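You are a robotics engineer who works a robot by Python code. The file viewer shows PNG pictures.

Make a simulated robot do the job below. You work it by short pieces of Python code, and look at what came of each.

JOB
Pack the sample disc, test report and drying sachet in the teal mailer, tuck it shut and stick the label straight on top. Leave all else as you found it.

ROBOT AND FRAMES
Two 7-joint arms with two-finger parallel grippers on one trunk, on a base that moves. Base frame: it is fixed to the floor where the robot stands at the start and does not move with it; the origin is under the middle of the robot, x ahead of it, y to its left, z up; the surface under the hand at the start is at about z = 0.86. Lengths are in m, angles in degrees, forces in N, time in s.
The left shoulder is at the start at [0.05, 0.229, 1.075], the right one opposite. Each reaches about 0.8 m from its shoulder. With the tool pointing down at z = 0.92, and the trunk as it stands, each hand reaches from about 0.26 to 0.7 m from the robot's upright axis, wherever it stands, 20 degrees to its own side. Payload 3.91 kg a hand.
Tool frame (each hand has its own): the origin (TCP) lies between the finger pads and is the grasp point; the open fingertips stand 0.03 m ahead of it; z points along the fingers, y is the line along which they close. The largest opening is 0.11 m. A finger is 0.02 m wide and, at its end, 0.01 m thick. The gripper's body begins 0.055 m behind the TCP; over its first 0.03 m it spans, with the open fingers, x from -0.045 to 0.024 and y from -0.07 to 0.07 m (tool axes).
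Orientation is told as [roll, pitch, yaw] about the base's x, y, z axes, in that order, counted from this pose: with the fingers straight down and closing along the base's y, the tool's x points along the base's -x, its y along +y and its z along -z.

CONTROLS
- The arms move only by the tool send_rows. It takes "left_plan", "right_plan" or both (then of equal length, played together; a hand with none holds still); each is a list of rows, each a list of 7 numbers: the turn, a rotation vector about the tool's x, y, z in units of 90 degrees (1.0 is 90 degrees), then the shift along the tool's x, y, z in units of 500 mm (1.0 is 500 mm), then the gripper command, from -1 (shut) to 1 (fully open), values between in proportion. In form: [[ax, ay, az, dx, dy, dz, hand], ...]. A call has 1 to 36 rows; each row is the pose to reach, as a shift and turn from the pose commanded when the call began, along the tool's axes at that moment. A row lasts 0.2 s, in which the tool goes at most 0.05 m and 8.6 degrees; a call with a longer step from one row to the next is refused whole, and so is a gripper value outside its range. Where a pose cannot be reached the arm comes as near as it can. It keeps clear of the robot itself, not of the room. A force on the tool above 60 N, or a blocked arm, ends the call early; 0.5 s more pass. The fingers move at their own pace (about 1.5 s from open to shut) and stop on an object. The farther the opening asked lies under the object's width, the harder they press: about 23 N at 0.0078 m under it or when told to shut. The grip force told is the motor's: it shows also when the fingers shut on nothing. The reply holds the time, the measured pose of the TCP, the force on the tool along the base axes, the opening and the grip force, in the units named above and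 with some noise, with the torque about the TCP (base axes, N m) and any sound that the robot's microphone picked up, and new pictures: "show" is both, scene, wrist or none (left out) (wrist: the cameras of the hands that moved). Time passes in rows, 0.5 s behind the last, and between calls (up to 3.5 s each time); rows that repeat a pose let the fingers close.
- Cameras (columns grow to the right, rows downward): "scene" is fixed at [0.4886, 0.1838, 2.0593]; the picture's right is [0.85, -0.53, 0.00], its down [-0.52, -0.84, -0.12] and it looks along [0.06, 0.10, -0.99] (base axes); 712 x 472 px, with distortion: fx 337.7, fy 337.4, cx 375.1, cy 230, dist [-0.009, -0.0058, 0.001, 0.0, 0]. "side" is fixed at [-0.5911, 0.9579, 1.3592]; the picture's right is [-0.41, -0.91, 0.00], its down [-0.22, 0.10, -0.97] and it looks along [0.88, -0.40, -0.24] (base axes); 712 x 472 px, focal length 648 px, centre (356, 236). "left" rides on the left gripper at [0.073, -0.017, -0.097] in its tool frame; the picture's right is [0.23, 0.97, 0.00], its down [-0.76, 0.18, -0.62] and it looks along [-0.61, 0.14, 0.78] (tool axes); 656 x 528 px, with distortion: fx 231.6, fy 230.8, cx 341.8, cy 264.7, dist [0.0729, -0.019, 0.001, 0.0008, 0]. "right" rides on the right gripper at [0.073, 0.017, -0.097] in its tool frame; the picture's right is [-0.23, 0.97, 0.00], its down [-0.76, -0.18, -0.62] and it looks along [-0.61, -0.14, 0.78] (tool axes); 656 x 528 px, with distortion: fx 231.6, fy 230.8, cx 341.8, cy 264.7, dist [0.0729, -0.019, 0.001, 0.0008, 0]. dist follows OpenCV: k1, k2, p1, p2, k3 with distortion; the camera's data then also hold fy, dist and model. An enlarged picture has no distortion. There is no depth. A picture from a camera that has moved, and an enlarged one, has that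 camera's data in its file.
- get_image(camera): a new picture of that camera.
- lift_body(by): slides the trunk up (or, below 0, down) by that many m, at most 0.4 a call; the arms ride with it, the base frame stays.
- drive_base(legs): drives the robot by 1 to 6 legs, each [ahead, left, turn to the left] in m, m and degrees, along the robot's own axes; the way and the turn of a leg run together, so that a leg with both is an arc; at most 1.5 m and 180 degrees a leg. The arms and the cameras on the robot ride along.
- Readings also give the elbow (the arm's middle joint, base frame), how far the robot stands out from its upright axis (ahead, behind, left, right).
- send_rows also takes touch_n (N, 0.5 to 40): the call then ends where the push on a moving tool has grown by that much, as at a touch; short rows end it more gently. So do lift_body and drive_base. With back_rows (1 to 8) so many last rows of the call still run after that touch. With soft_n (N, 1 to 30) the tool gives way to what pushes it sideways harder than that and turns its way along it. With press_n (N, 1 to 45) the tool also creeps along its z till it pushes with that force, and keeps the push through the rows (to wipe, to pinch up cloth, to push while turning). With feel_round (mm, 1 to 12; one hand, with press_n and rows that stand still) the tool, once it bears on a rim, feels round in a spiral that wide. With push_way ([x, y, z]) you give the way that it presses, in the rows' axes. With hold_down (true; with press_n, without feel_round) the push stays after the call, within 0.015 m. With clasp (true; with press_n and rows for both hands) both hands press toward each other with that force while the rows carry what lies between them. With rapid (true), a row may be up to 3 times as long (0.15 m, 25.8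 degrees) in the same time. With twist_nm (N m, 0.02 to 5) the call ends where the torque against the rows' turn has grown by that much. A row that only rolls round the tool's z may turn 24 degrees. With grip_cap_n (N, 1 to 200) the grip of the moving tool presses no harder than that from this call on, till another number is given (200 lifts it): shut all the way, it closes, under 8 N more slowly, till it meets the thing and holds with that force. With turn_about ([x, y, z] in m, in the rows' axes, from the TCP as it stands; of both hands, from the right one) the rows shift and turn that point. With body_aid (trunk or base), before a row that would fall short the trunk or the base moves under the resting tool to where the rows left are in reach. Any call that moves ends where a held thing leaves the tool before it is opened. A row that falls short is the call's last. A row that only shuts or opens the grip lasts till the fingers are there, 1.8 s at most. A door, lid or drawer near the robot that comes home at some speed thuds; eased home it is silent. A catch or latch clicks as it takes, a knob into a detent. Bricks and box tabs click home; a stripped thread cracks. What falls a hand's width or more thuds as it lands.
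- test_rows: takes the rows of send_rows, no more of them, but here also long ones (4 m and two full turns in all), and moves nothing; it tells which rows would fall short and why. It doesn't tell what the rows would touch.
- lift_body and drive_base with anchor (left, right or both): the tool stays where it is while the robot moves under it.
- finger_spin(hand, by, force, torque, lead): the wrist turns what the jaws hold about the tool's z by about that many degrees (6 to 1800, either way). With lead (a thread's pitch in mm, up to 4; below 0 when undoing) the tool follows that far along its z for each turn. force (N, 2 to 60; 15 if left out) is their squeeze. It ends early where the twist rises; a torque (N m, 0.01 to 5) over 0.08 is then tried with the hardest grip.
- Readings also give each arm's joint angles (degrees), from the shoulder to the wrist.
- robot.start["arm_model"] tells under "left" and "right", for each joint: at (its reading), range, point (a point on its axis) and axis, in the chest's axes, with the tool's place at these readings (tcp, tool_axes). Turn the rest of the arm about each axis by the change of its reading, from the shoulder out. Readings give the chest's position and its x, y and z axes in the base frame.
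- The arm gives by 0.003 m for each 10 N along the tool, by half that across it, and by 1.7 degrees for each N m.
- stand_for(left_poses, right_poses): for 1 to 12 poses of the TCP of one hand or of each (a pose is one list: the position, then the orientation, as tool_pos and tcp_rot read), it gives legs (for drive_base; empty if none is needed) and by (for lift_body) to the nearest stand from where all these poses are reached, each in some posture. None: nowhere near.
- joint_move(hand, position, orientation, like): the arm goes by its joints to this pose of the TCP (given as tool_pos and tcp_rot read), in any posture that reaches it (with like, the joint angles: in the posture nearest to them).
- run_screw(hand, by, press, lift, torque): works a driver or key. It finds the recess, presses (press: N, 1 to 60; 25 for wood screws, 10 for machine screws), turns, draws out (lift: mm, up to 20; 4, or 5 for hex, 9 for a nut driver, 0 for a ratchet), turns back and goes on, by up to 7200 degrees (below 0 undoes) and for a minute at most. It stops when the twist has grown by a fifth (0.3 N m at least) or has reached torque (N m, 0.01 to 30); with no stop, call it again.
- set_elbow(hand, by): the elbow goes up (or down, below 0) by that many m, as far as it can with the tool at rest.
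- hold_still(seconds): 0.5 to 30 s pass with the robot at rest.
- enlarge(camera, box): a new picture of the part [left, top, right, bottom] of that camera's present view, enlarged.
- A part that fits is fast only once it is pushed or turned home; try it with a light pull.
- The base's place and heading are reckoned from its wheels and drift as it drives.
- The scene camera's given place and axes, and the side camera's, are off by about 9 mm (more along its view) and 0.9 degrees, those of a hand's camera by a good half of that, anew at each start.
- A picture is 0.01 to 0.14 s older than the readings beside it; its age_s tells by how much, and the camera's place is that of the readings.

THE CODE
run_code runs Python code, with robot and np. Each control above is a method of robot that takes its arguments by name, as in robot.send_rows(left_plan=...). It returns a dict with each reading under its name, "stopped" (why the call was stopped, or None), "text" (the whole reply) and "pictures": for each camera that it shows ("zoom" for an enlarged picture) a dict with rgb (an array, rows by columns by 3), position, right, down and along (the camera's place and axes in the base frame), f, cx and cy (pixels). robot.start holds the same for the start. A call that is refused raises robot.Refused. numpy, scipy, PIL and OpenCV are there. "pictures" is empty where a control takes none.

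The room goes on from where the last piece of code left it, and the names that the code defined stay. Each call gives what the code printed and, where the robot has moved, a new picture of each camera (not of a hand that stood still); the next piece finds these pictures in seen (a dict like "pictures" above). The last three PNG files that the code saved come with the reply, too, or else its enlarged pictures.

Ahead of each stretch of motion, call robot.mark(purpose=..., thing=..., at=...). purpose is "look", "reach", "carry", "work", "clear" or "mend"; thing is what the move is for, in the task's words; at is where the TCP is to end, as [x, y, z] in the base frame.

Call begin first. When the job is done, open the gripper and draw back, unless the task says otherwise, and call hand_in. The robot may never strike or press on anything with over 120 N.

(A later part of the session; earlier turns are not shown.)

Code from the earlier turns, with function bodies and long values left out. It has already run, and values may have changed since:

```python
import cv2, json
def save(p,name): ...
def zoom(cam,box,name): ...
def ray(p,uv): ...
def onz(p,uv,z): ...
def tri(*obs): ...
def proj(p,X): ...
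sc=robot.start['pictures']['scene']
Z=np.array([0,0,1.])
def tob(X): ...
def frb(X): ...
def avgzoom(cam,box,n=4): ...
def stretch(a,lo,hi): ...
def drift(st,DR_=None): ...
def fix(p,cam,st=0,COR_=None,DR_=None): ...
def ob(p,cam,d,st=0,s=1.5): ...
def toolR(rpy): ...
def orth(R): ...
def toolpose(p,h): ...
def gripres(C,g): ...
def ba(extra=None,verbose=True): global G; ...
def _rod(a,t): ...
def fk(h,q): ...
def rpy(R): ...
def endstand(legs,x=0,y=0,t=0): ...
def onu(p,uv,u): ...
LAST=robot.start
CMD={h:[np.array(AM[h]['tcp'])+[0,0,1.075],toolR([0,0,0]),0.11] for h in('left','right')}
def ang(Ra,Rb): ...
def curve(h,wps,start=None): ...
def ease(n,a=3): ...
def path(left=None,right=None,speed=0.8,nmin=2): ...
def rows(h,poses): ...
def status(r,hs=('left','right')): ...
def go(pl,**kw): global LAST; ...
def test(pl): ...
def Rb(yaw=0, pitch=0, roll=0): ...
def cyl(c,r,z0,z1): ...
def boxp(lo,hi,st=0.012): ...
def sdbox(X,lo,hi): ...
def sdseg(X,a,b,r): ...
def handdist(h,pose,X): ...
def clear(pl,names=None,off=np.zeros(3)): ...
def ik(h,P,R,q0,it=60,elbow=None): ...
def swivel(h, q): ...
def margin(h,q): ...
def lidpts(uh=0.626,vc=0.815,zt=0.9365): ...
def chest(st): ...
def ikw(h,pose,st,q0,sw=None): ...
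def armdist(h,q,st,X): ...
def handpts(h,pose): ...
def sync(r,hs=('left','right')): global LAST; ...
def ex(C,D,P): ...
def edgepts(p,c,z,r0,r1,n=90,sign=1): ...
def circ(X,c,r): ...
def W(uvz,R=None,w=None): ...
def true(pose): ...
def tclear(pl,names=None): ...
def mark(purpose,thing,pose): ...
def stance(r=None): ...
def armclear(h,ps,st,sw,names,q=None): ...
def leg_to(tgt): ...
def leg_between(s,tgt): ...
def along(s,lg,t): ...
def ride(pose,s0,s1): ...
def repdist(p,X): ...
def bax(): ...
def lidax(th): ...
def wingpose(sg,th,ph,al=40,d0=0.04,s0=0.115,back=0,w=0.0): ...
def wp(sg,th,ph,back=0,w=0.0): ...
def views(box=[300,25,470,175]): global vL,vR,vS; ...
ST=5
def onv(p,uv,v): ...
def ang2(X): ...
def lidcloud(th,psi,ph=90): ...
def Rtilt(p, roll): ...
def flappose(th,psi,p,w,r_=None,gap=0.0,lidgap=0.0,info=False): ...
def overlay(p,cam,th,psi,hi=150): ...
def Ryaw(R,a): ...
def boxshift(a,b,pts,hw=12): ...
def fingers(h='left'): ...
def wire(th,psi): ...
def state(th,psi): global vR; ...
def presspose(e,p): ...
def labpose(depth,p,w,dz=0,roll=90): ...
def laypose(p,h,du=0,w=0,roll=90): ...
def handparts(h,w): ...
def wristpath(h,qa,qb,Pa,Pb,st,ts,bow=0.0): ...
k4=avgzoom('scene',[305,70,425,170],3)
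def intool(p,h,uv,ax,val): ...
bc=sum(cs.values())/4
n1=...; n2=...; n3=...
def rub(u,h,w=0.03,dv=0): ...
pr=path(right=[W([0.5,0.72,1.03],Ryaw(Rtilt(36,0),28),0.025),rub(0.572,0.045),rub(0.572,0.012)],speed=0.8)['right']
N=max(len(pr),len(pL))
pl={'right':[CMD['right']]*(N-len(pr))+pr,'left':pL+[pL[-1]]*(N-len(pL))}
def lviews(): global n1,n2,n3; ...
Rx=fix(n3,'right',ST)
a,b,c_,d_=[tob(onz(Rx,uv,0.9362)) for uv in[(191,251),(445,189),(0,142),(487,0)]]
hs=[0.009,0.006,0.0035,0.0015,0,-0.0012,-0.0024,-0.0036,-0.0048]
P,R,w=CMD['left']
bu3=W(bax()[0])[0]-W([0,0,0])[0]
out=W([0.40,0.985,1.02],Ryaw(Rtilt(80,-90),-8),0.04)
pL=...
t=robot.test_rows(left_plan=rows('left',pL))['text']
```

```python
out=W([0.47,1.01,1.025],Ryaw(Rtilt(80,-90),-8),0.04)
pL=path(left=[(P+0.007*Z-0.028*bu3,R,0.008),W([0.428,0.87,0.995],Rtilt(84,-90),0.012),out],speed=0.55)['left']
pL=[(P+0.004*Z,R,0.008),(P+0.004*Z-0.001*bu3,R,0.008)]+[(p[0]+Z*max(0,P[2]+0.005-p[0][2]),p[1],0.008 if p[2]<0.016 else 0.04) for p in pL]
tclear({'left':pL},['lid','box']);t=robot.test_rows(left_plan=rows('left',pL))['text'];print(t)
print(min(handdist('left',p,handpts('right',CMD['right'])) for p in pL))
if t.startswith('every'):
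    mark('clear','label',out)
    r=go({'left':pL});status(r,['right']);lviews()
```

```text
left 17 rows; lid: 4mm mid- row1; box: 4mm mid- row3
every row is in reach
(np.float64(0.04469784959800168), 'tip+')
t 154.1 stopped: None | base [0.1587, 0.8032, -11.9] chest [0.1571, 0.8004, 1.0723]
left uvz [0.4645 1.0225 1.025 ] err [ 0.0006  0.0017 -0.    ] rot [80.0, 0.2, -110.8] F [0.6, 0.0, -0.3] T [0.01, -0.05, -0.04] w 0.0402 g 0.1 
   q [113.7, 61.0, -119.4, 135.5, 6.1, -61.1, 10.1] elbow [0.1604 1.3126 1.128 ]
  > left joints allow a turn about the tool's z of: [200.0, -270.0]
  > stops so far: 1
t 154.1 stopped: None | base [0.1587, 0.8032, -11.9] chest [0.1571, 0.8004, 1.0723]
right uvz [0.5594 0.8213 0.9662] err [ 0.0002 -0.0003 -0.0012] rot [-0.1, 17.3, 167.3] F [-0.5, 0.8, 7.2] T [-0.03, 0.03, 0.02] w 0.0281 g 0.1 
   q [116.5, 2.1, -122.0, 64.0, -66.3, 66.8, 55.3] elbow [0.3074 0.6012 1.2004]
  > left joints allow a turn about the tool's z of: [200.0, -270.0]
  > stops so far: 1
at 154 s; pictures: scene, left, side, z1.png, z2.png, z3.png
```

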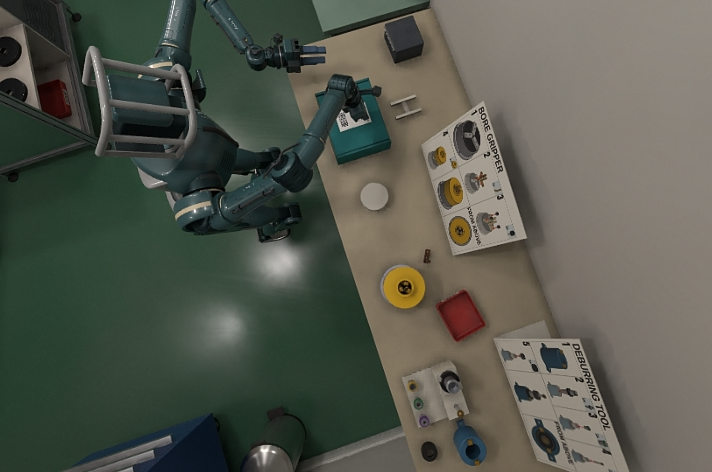

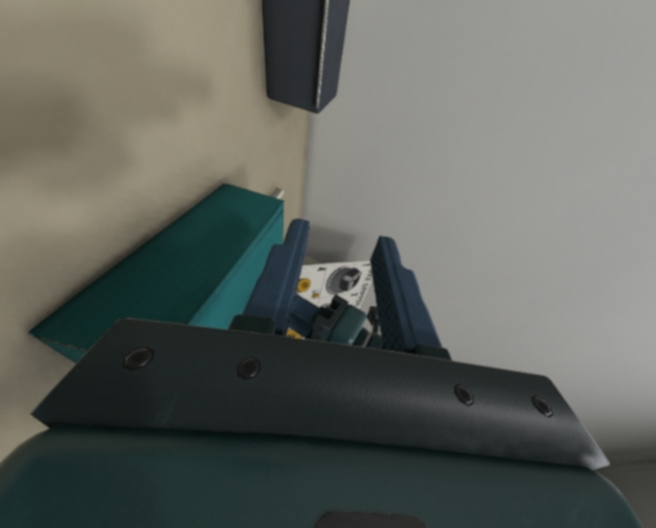

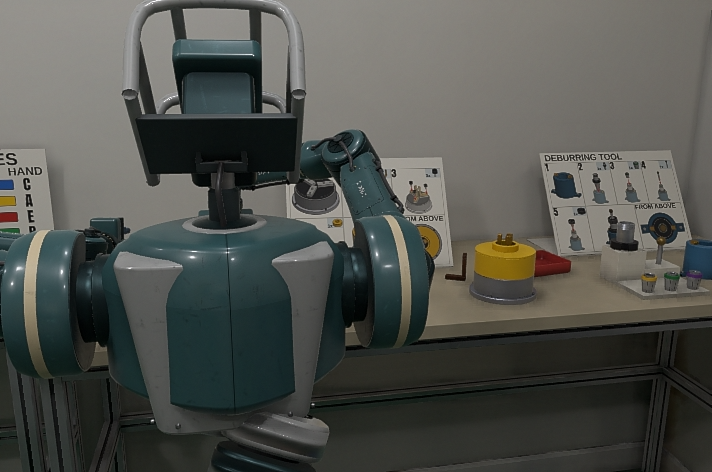

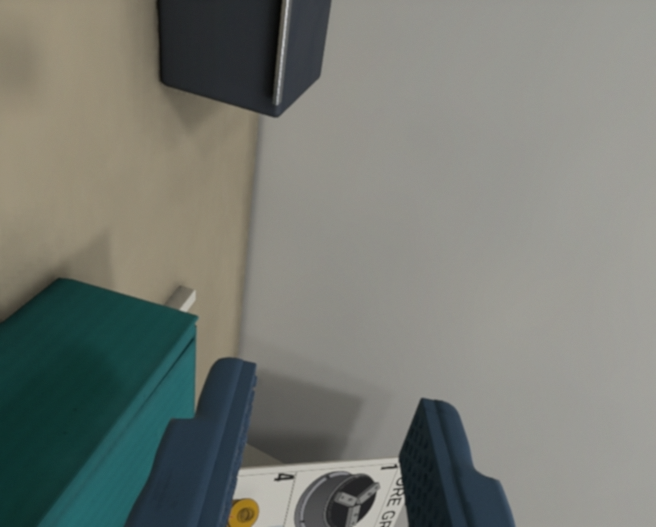

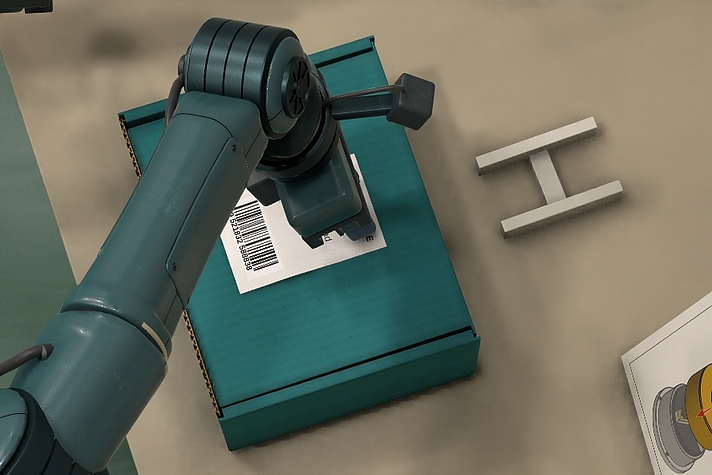

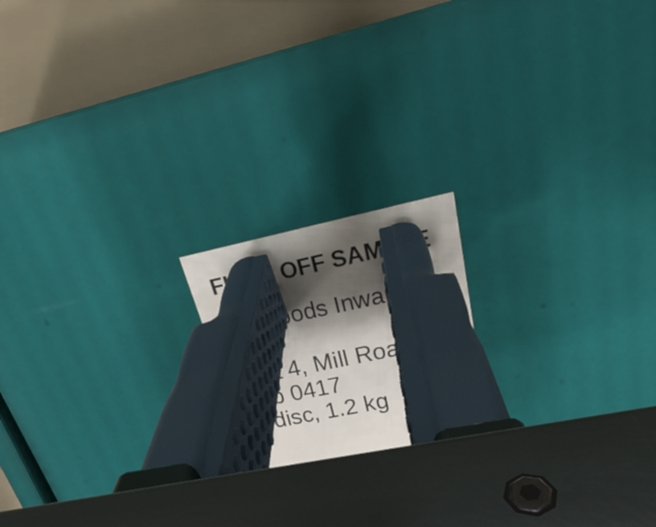

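```python
CMD['right'][0]=np.array(LAST['right_tool_pos'])+0.001*CMD['right'][1][:,2]
uprev=0.572
for u,h in((0.537,-0.001),(0.497,-0.002)):
    mark('work','label',rub(u,h))
    r=go({'right':[rub(uprev-0.002,0.005,0.028),rub((u+uprev)/2,0.008,0.028),rub(u+0.002,0.005,0.028),rub(u,h+0.001,0.028)]})
    r=go({'right':[CMD['right']]*6},press_n=7)
    CMD['right'][0]=np.array(r['right_tool_pos'])+0.0015*CMD['right'][1][:,2];uprev=u
lviews()
```

```text
t 155.2 stopped: None | base [0.1587, 0.8032, -11.9] chest [0.1576, 0.8009, 1.0727]
right uvz [0.5213 0.8248 0.9659] err [-0.0004  0.0016 -0.0018] rot [-0.1, 17.1, 167.1] F [-0.8, -0.8, 0.3] T [0.0, 0.01, -0.04] w 0.0282 g 0.0 
   q [120.6, 4.8, -122.1, 75.6, -67.4, 64.8, 62.8] elbow [0.2952 0.5867 1.2224]
  > right joints allow a turn about the tool's z of: [120.0, -230.0]
  > stops so far: 1
t 156.7 stopped: None | base [0.1587, 0.8032, -11.9] chest [0.157, 0.802, 1.0712]
right uvz [0.5213 0.8248 0.9654] err [-0.0004  0.0016 -0.0023] rot [-0.1, 17.1, 167.1] F [-1.3, 0.8, 6.2] T [0.03, 0.04, -0.01] w 0.0287 g 0.0 
   q [120.4, 4.7, -122.1, 75.4, -67.5, 64.9, 62.7] elbow [0.2987 0.586  1.2189]
  > right joints allow a turn about the tool's z of: [120.0, -230.0]
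  > stops so far: 1
t 158.0 stopped: None | base [0.1587, 0.8032, -11.9] chest [0.1579, 0.8008, 1.0717]
right uvz [0.4823 0.8223 0.9661] err [ 0.0001 -0.0006 -0.0006] rot [-0.1, 17.1, 167.1] F [-0.4, -0.5, 0.3] T [-0.03, -0.01, 0.0] w 0.0283 g 0.1 
   q [124.3, 7.2, -122.1, 86.4, -68.8, 63.0, 70.0] elbow [0.2838 0.5715 1.2381]
  > right joints allow a turn about the tool's z of: [120.0, -240.0]
  > stops so far: 1
t 159.3 stopped: None | base [0.1587, 0.8032, -11.9] chest [0.1563, 0.7997, 1.0724]
right uvz [0.4823 0.8224 0.9657] err [ 0.0002 -0.0006 -0.001 ] rot [-0.1, 17.1, 167.1] F [-2.1, 0.1, 6.3] T [0.01, 0.08, -0.02] w 0.0283 g 0.5 
   q [124.2, 7.1, -122.1, 86.2, -68.9, 63.0, 70.0] elbow [0.287  0.5703 1.2356]
  > right joints allow a turn about the tool's z of: [120.0, -240.0]
  > stops so far: 1
at 159 s; pictures: scene, right, side, z1.png, z2.png, z3.png
```

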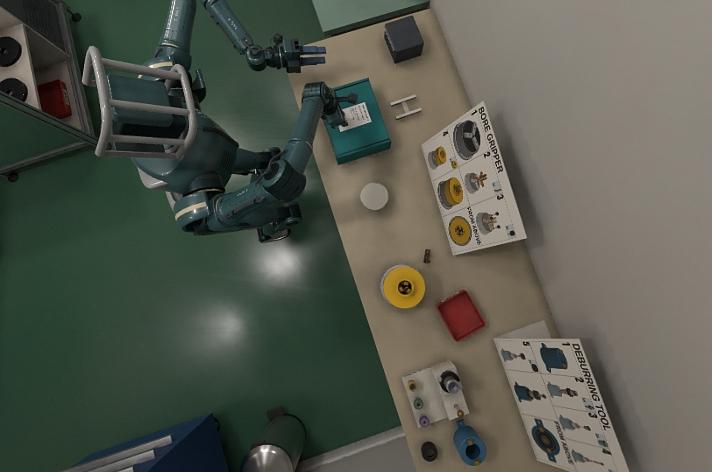

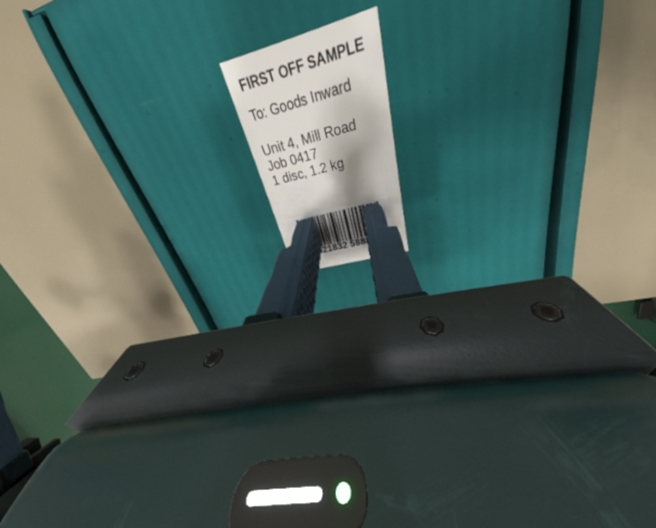

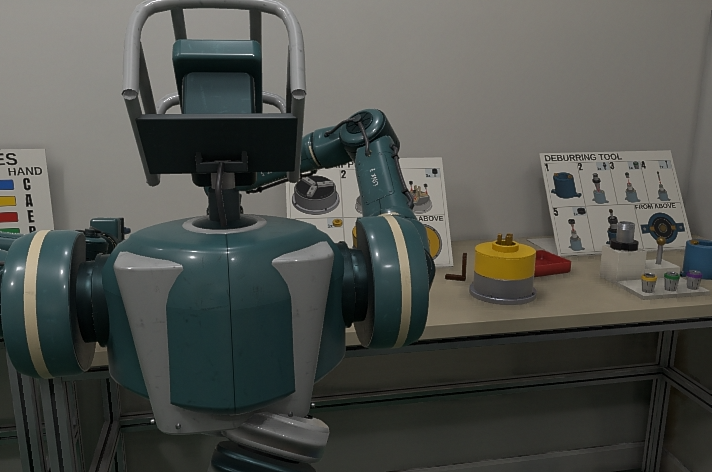

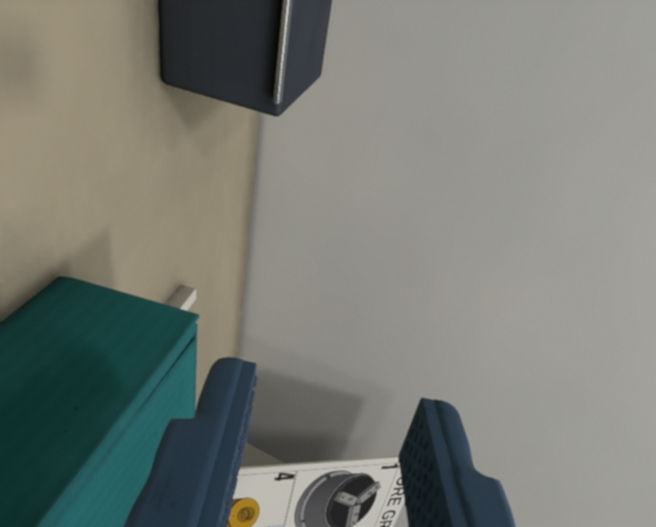

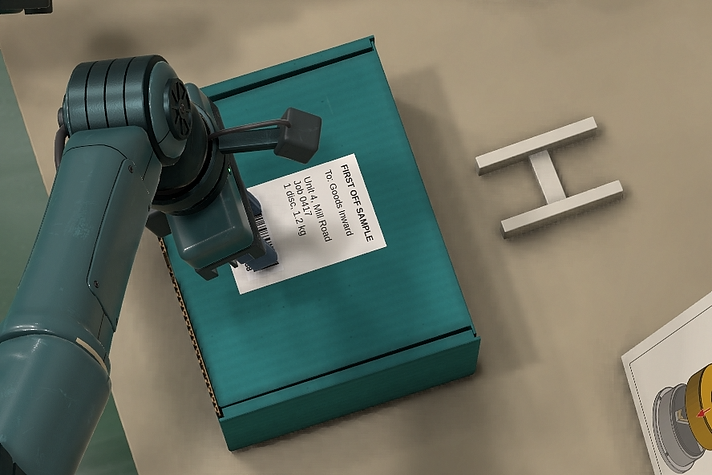

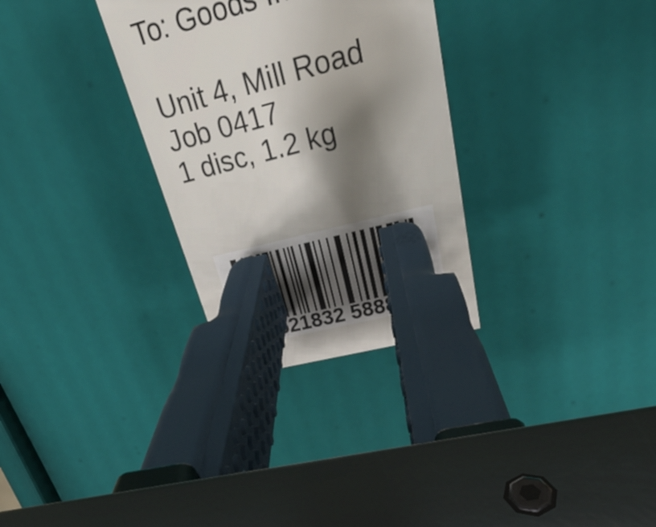

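```python
first=True
for u,h in((0.494,-0.002),(0.537,-0.0015),(0.579,-0.0007)):
    mark('work','label',rub(u,h,dv=0.004))
    if first: ps=[rub(0.497,0.005,0.028,0.002),rub(0.495,0.006,0.047,0.004),rub(u,0.004,0.047,0.004),rub(u,h,0.047,0.004)]
    else: ps=[rub(uprev+0.002,0.005,0.047,0.004),rub((u+uprev)/2,0.008,0.047,0.004),rub(u-0.002,0.005,0.047,0.004),rub(u,h,0.047,0.004)]
    r=go({'right':ps})
    r=go({'right':[CMD['right']]*4},press_n=12)
    CMD['right'][0]=np.array(r['right_tool_pos'])+0.002*CMD['right'][1][:,2];uprev=u;first=False
    if r['right_tool_pos'][2]<0.961: break
```

```text
t 160.4 stopped: None | base [0.1587, 0.8032, -11.9] chest [0.1567, 0.7996, 1.0725]
right uvz [0.4808 0.8272 0.9652] err [ 0.0018 -0.     -0.0005] rot [0.0, 16.8, 167.1] F [1.1, 0.5, 2.5] T [-0.06, -0.02, 0.0] w 0.0475 g 0.3 
   q [124.1, 6.6, -121.7, 86.0, -68.6, 63.4, 70.4] elbow [0.286  0.576  1.2366]
  > right joints allow a turn about the tool's z of: [120.0, -240.0]
  > stops so far: 1
t 161.4 stopped: None | base [0.1587, 0.8032, -11.9] chest [0.1558, 0.7996, 1.0725]
right uvz [0.4808 0.8272 0.9651] err [ 0.0018 -0.     -0.0006] rot [0.0, 16.9, 167.1] F [-4.4, -2.2, 11.8] T [-0.09, 0.09, 0.02] w 0.0475 g 0.9 
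   q [123.9, 6.5, -121.7, 85.8, -68.6, 63.5, 70.3] elbow [0.2841 0.5745 1.2374]
  > right joints allow a turn about the tool's z of: [120.0, -240.0]
  > stops so far: 1
t 162.5 stopped: None | base [0.1586, 0.8032, -11.9] chest [0.1558, 0.7997, 1.0726]
right uvz [0.5206 0.8273 0.9658] err [-0.0014  0.0003 -0.0004] rot [0.0, 16.7, 167.1] F [-3.9, -0.3, 8.3] T [-0.07, 0.14, -0.04] w 0.0479 g 1.1 
   q [119.7, 4.3, -121.1, 74.6, -67.8, 65.9, 62.7] elbow [0.3002 0.5867 1.2167]
  > right joints allow a turn about the tool's z of: [120.0, -230.0]
  > stops so far: 1
t 163.5 stopped: None | base [0.1587, 0.8032, -11.9] chest [0.1558, 0.7998, 1.0724]
right uvz [0.5211 0.8273 0.9658] err [-0.0009  0.0002 -0.0004] rot [-0.1, 16.9, 167.2] F [-3.7, 1.1, 11.0] T [-0.07, 0.12, -0.01] w 0.0479 g 0.6 
   q [119.6, 4.4, -121.1, 74.6, -67.8, 65.8, 62.6] elbow [0.299  0.5889 1.2157]
  > right joints allow a turn about the tool's z of: [120.0, -230.0]
  > stops so far: 1
t 164.6 stopped: None | base [0.1586, 0.8032, -11.9] chest [0.1564, 0.8009, 1.0718]
right uvz [0.5641 0.828  0.9675] err [0.0001 0.0002 0.0005] rot [0.0, 16.7, 167.1] F [-4.3, 0.8, 7.7] T [-0.04, 0.16, 0.0] w 0.0473 g 0.5 
   q [114.6, 0.7, -120.3, 60.1, -66.9, 69.0, 53.8] elbow [0.3109 0.6071 1.1914]
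  > right joints allow a turn about the tool's z of: [130.0, -220.0]
  > stops so far: 1
t 165.6 stopped: None | base [0.1587, 0.8032, -11.9] chest [0.1564, 0.801, 1.0716]
right uvz [0.5644 0.8279 0.9674] err [0.0004 0.0001 0.0004] rot [-0.1, 16.7, 167.1] F [-4.4, 1.1, 10.5] T [-0.01, 0.17, -0.01] w 0.0478 g 0.1 
   q [114.6, 0.7, -120.2, 60.1, -66.9, 68.9, 53.8] elbow [0.3109 0.6071 1.1914]
  > right joints allow a turn about the tool's z of: [130.0, -220.0]
  > stops so far: 1
at 166 s; pictures: scene, right, side
```

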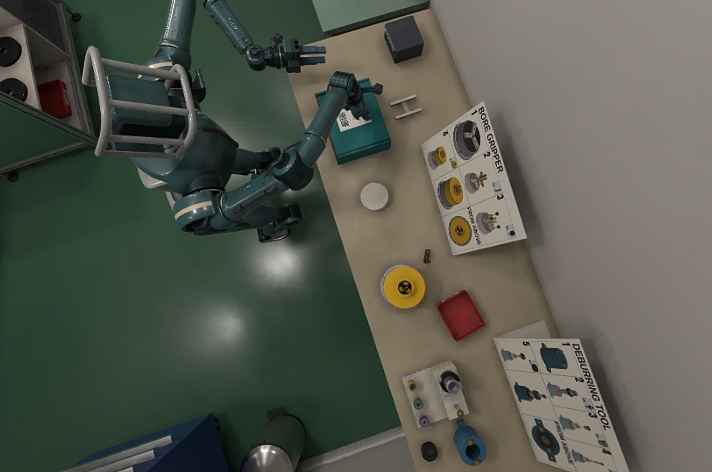

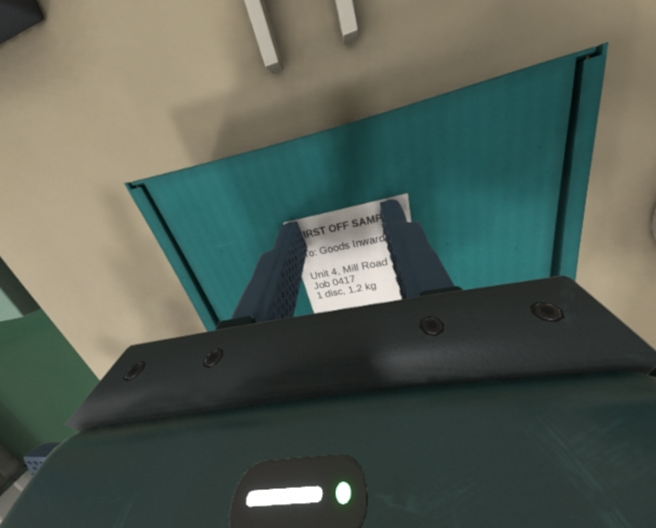

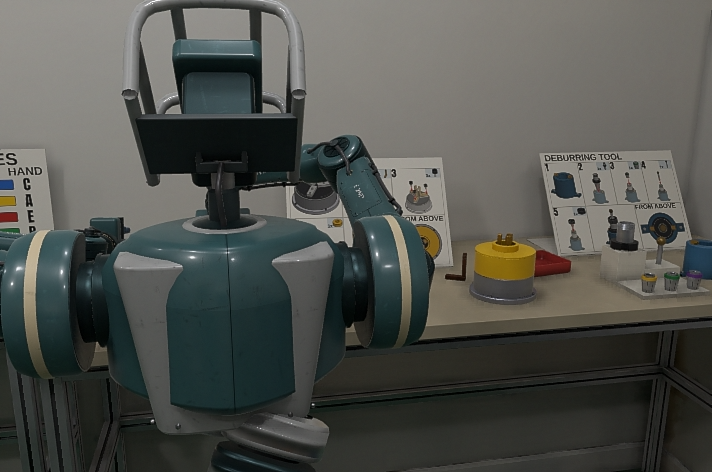

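```python
endR=W([0.42,0.6,1.09],Ryaw(Rtilt(38,0),30),0.11)
P,R,w=CMD['left']
pl=path(right=[rub(0.573,0.04,0.05,0.002),endR],left=[W([0.465,1.07,1.08],Ryaw(Rtilt(80,-90),-8),0.11)],speed=0.75)
t=robot.test_rows(**{h+'_plan':rows(h,p) for h,p in pl.items()})['text'];print(t);tclear({'left':pl['left']},['box','lid'])
if t.startswith('every'):
    mark('clear','teal mailer',endR)
    r=go(pl)
    fin=avgzoom('scene',[305,70,425,170],3);save(stretch(fin['f32'],0,200),'z1.png')
    fr2=avgzoom('right',[0,0,330,265],2);save(stretch(fr2['f32'],0,220),'z2.png')
    now=robot.get_image(camera='scene')['pictures']['scene']['rgb']
    a=sc['rgb'][:,270:640];b=now[:,270:640];df=np.clip(np.abs(a.astype(float)/a.mean()-b.astype(float)/b.mean())*300,0,255).astype(np.uint8)
    save(np.hstack([a,b,df]),'z3.png')
```

```text
every row is in reach
left 15 rows; box: 76mm body row0; lid: 77mm body row0
t 169.1 stopped: None | base [0.1587, 0.8032, -11.9] chest [0.1587, 0.7993, 1.0719]
left uvz [0.4614 1.0815 1.0794] err [ 0.0021  0.0003 -0.0006] rot [80.1, 0.1, -110.6] F [-0.1, 0.6, 0.2] T [-0.01, -0.01, -0.01] w 0.1088 g 0.0 
   q [124.3, 74.8, -117.8, 134.6, 21.2, -49.3, -6.0] elbow [0.0917 1.3447 1.121 ]
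right uvz [0.4149 0.6105 1.0848] err [ 0.0016 -0.0007 -0.0052] rot [0.0, 37.9, -162.9] F [-0.4, 0.5, 0.1] T [0.01, 0.0, 0.01] w 0.1089 g 0.1 
   q [142.2, 64.4, -116.7, 121.3, -77.8, 63.2, 27.6] elbow [0.1293 0.3199 1.1852]
  > left joints allow a turn about the tool's z of: [180.0, -190.0]
  > right joints allow a turn about the tool's z of: [150.0, -200.0]
  > stops so far: 1
at 169 s; pictures: scene, right, left, side, z1.png, z2.png, z3.png
```

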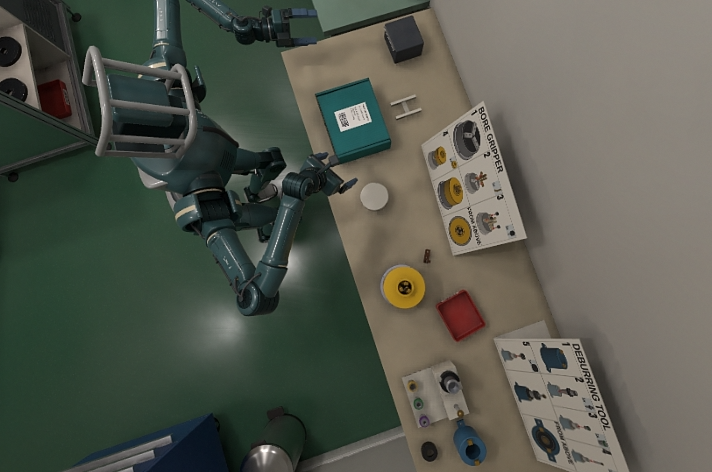

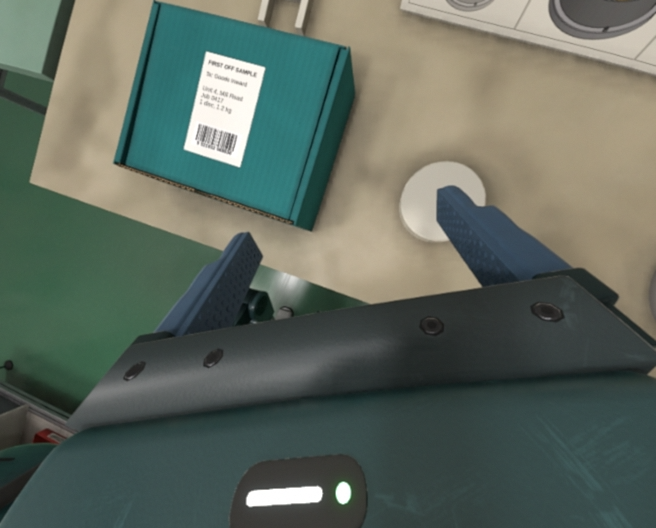

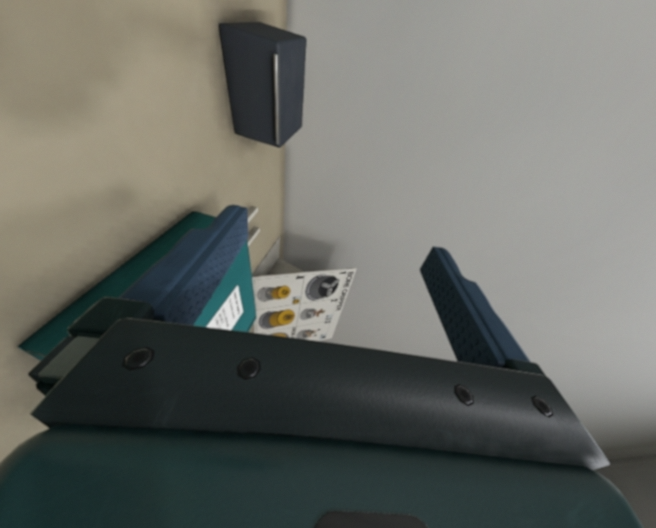

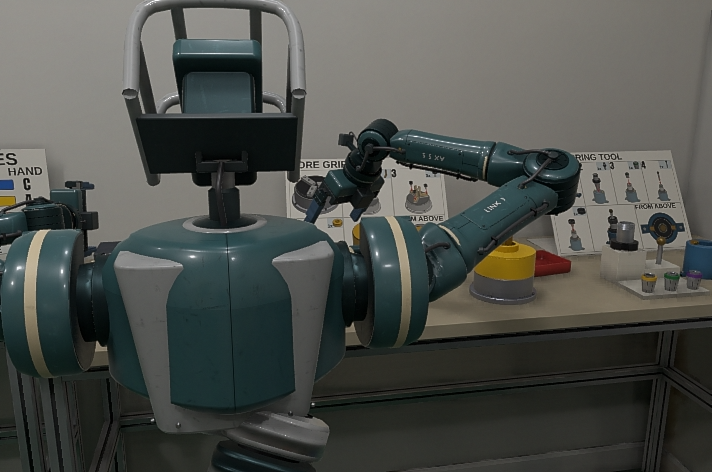

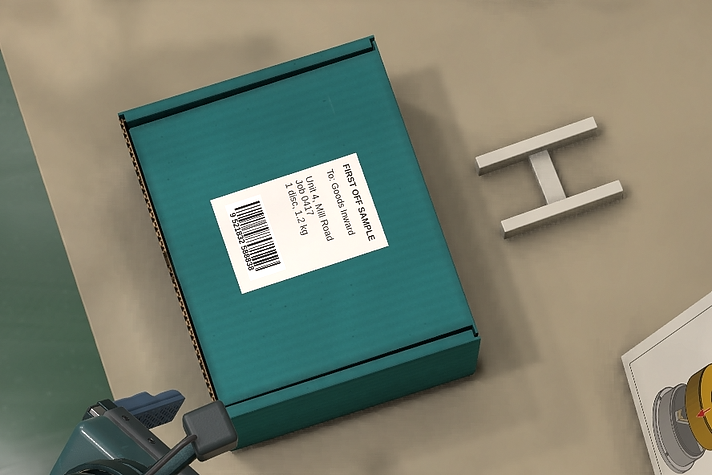

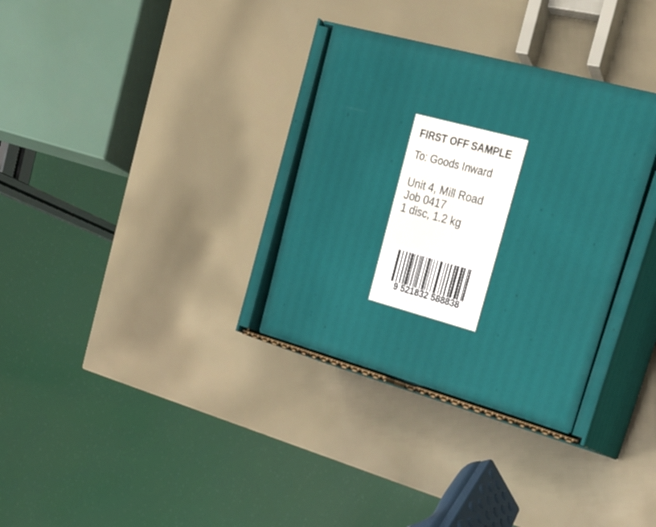

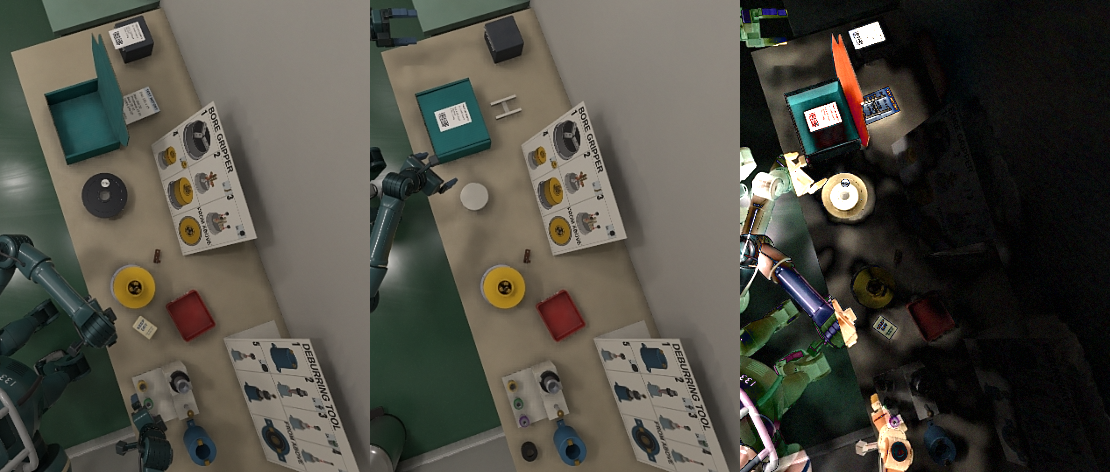

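```python
Sx=fix(fin,'scene');q=[tob(onz(Sx,uv,0.935)) for uv in[(356,153),(389,247),(210,199),(243,293)]]
print('label yaw',np.degrees(np.arctan2(*(q[0]+q[2]-q[1]-q[3])[1::-1]))-90,np.degrees(np.arctan2(*(q[0]+q[1]-q[2]-q[3])[1::-1])),'ctr',sum(q)/4,'box',bc)
y1=avgzoom('right',[100,0,380,240],3);save(stretch(y1['f32'],0,170),'z1.png')
a=np.hstack([cv2.resize(stretch(z['f32'][y:y+120,x:x+120],0,130),None,fx=3,fy=3,interpolation=cv2.INTER_CUBIC) for x,y in[(100,95),(310,15),(400,280)] for z in(k4,)])
b=np.hstack([cv2.resize(stretch(z['f32'][y:y+120,x:x+120],0,130),None,fx=3,fy=3,interpolation=cv2.INTER_CUBIC) for x,y in[(100,95),(310,15),(400,280)] for z in(fin,)])
save(np.vstack([a,b]),'z2.png')
```

```text
label yaw 1.2356565410919274 1.0464099619252913 ctr [0.5282 0.8139 0.935 ] box [0.5268 0.8128 0.9352]
at 169 s; pictures: z1.png, z2.png
```

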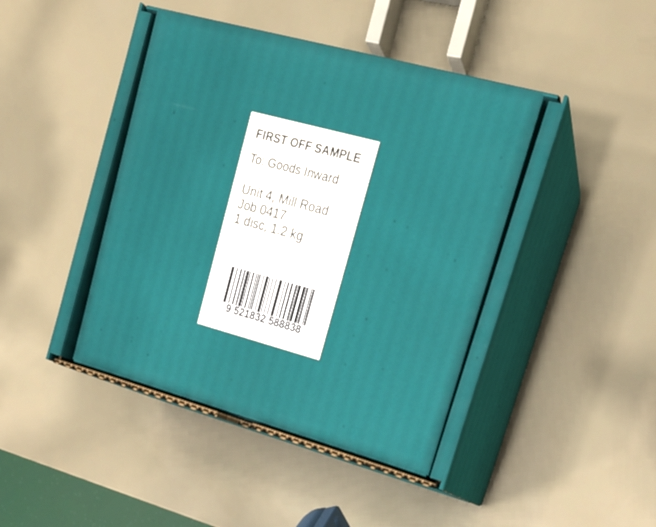

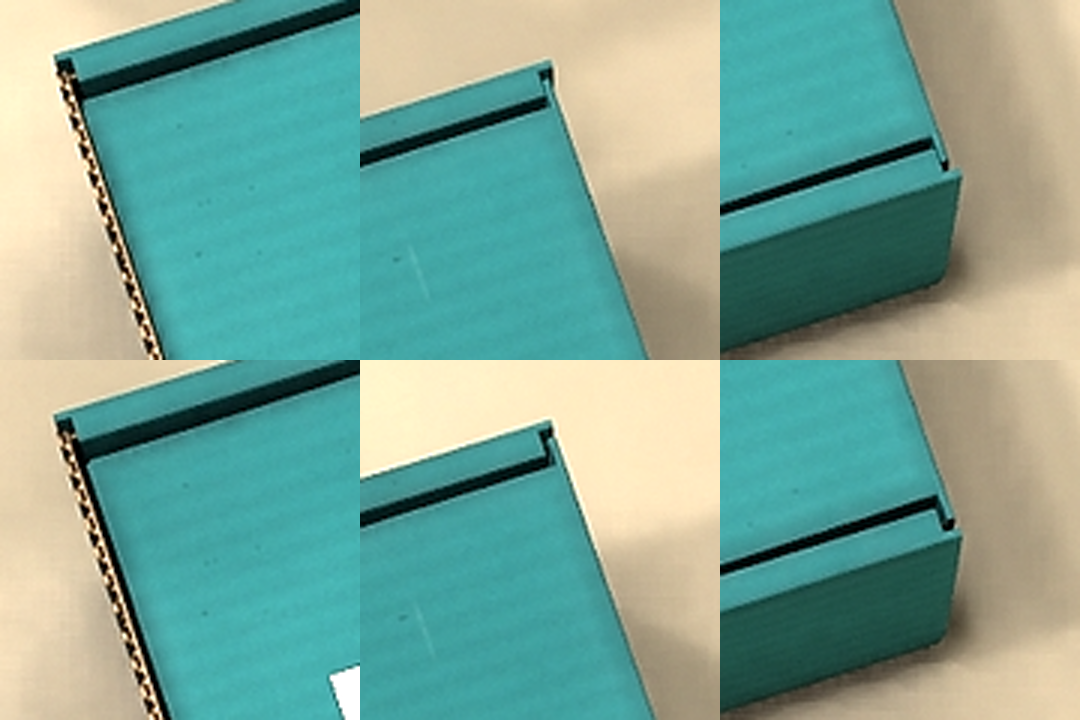

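Request:
hand_in()

```text
Handed in.
```

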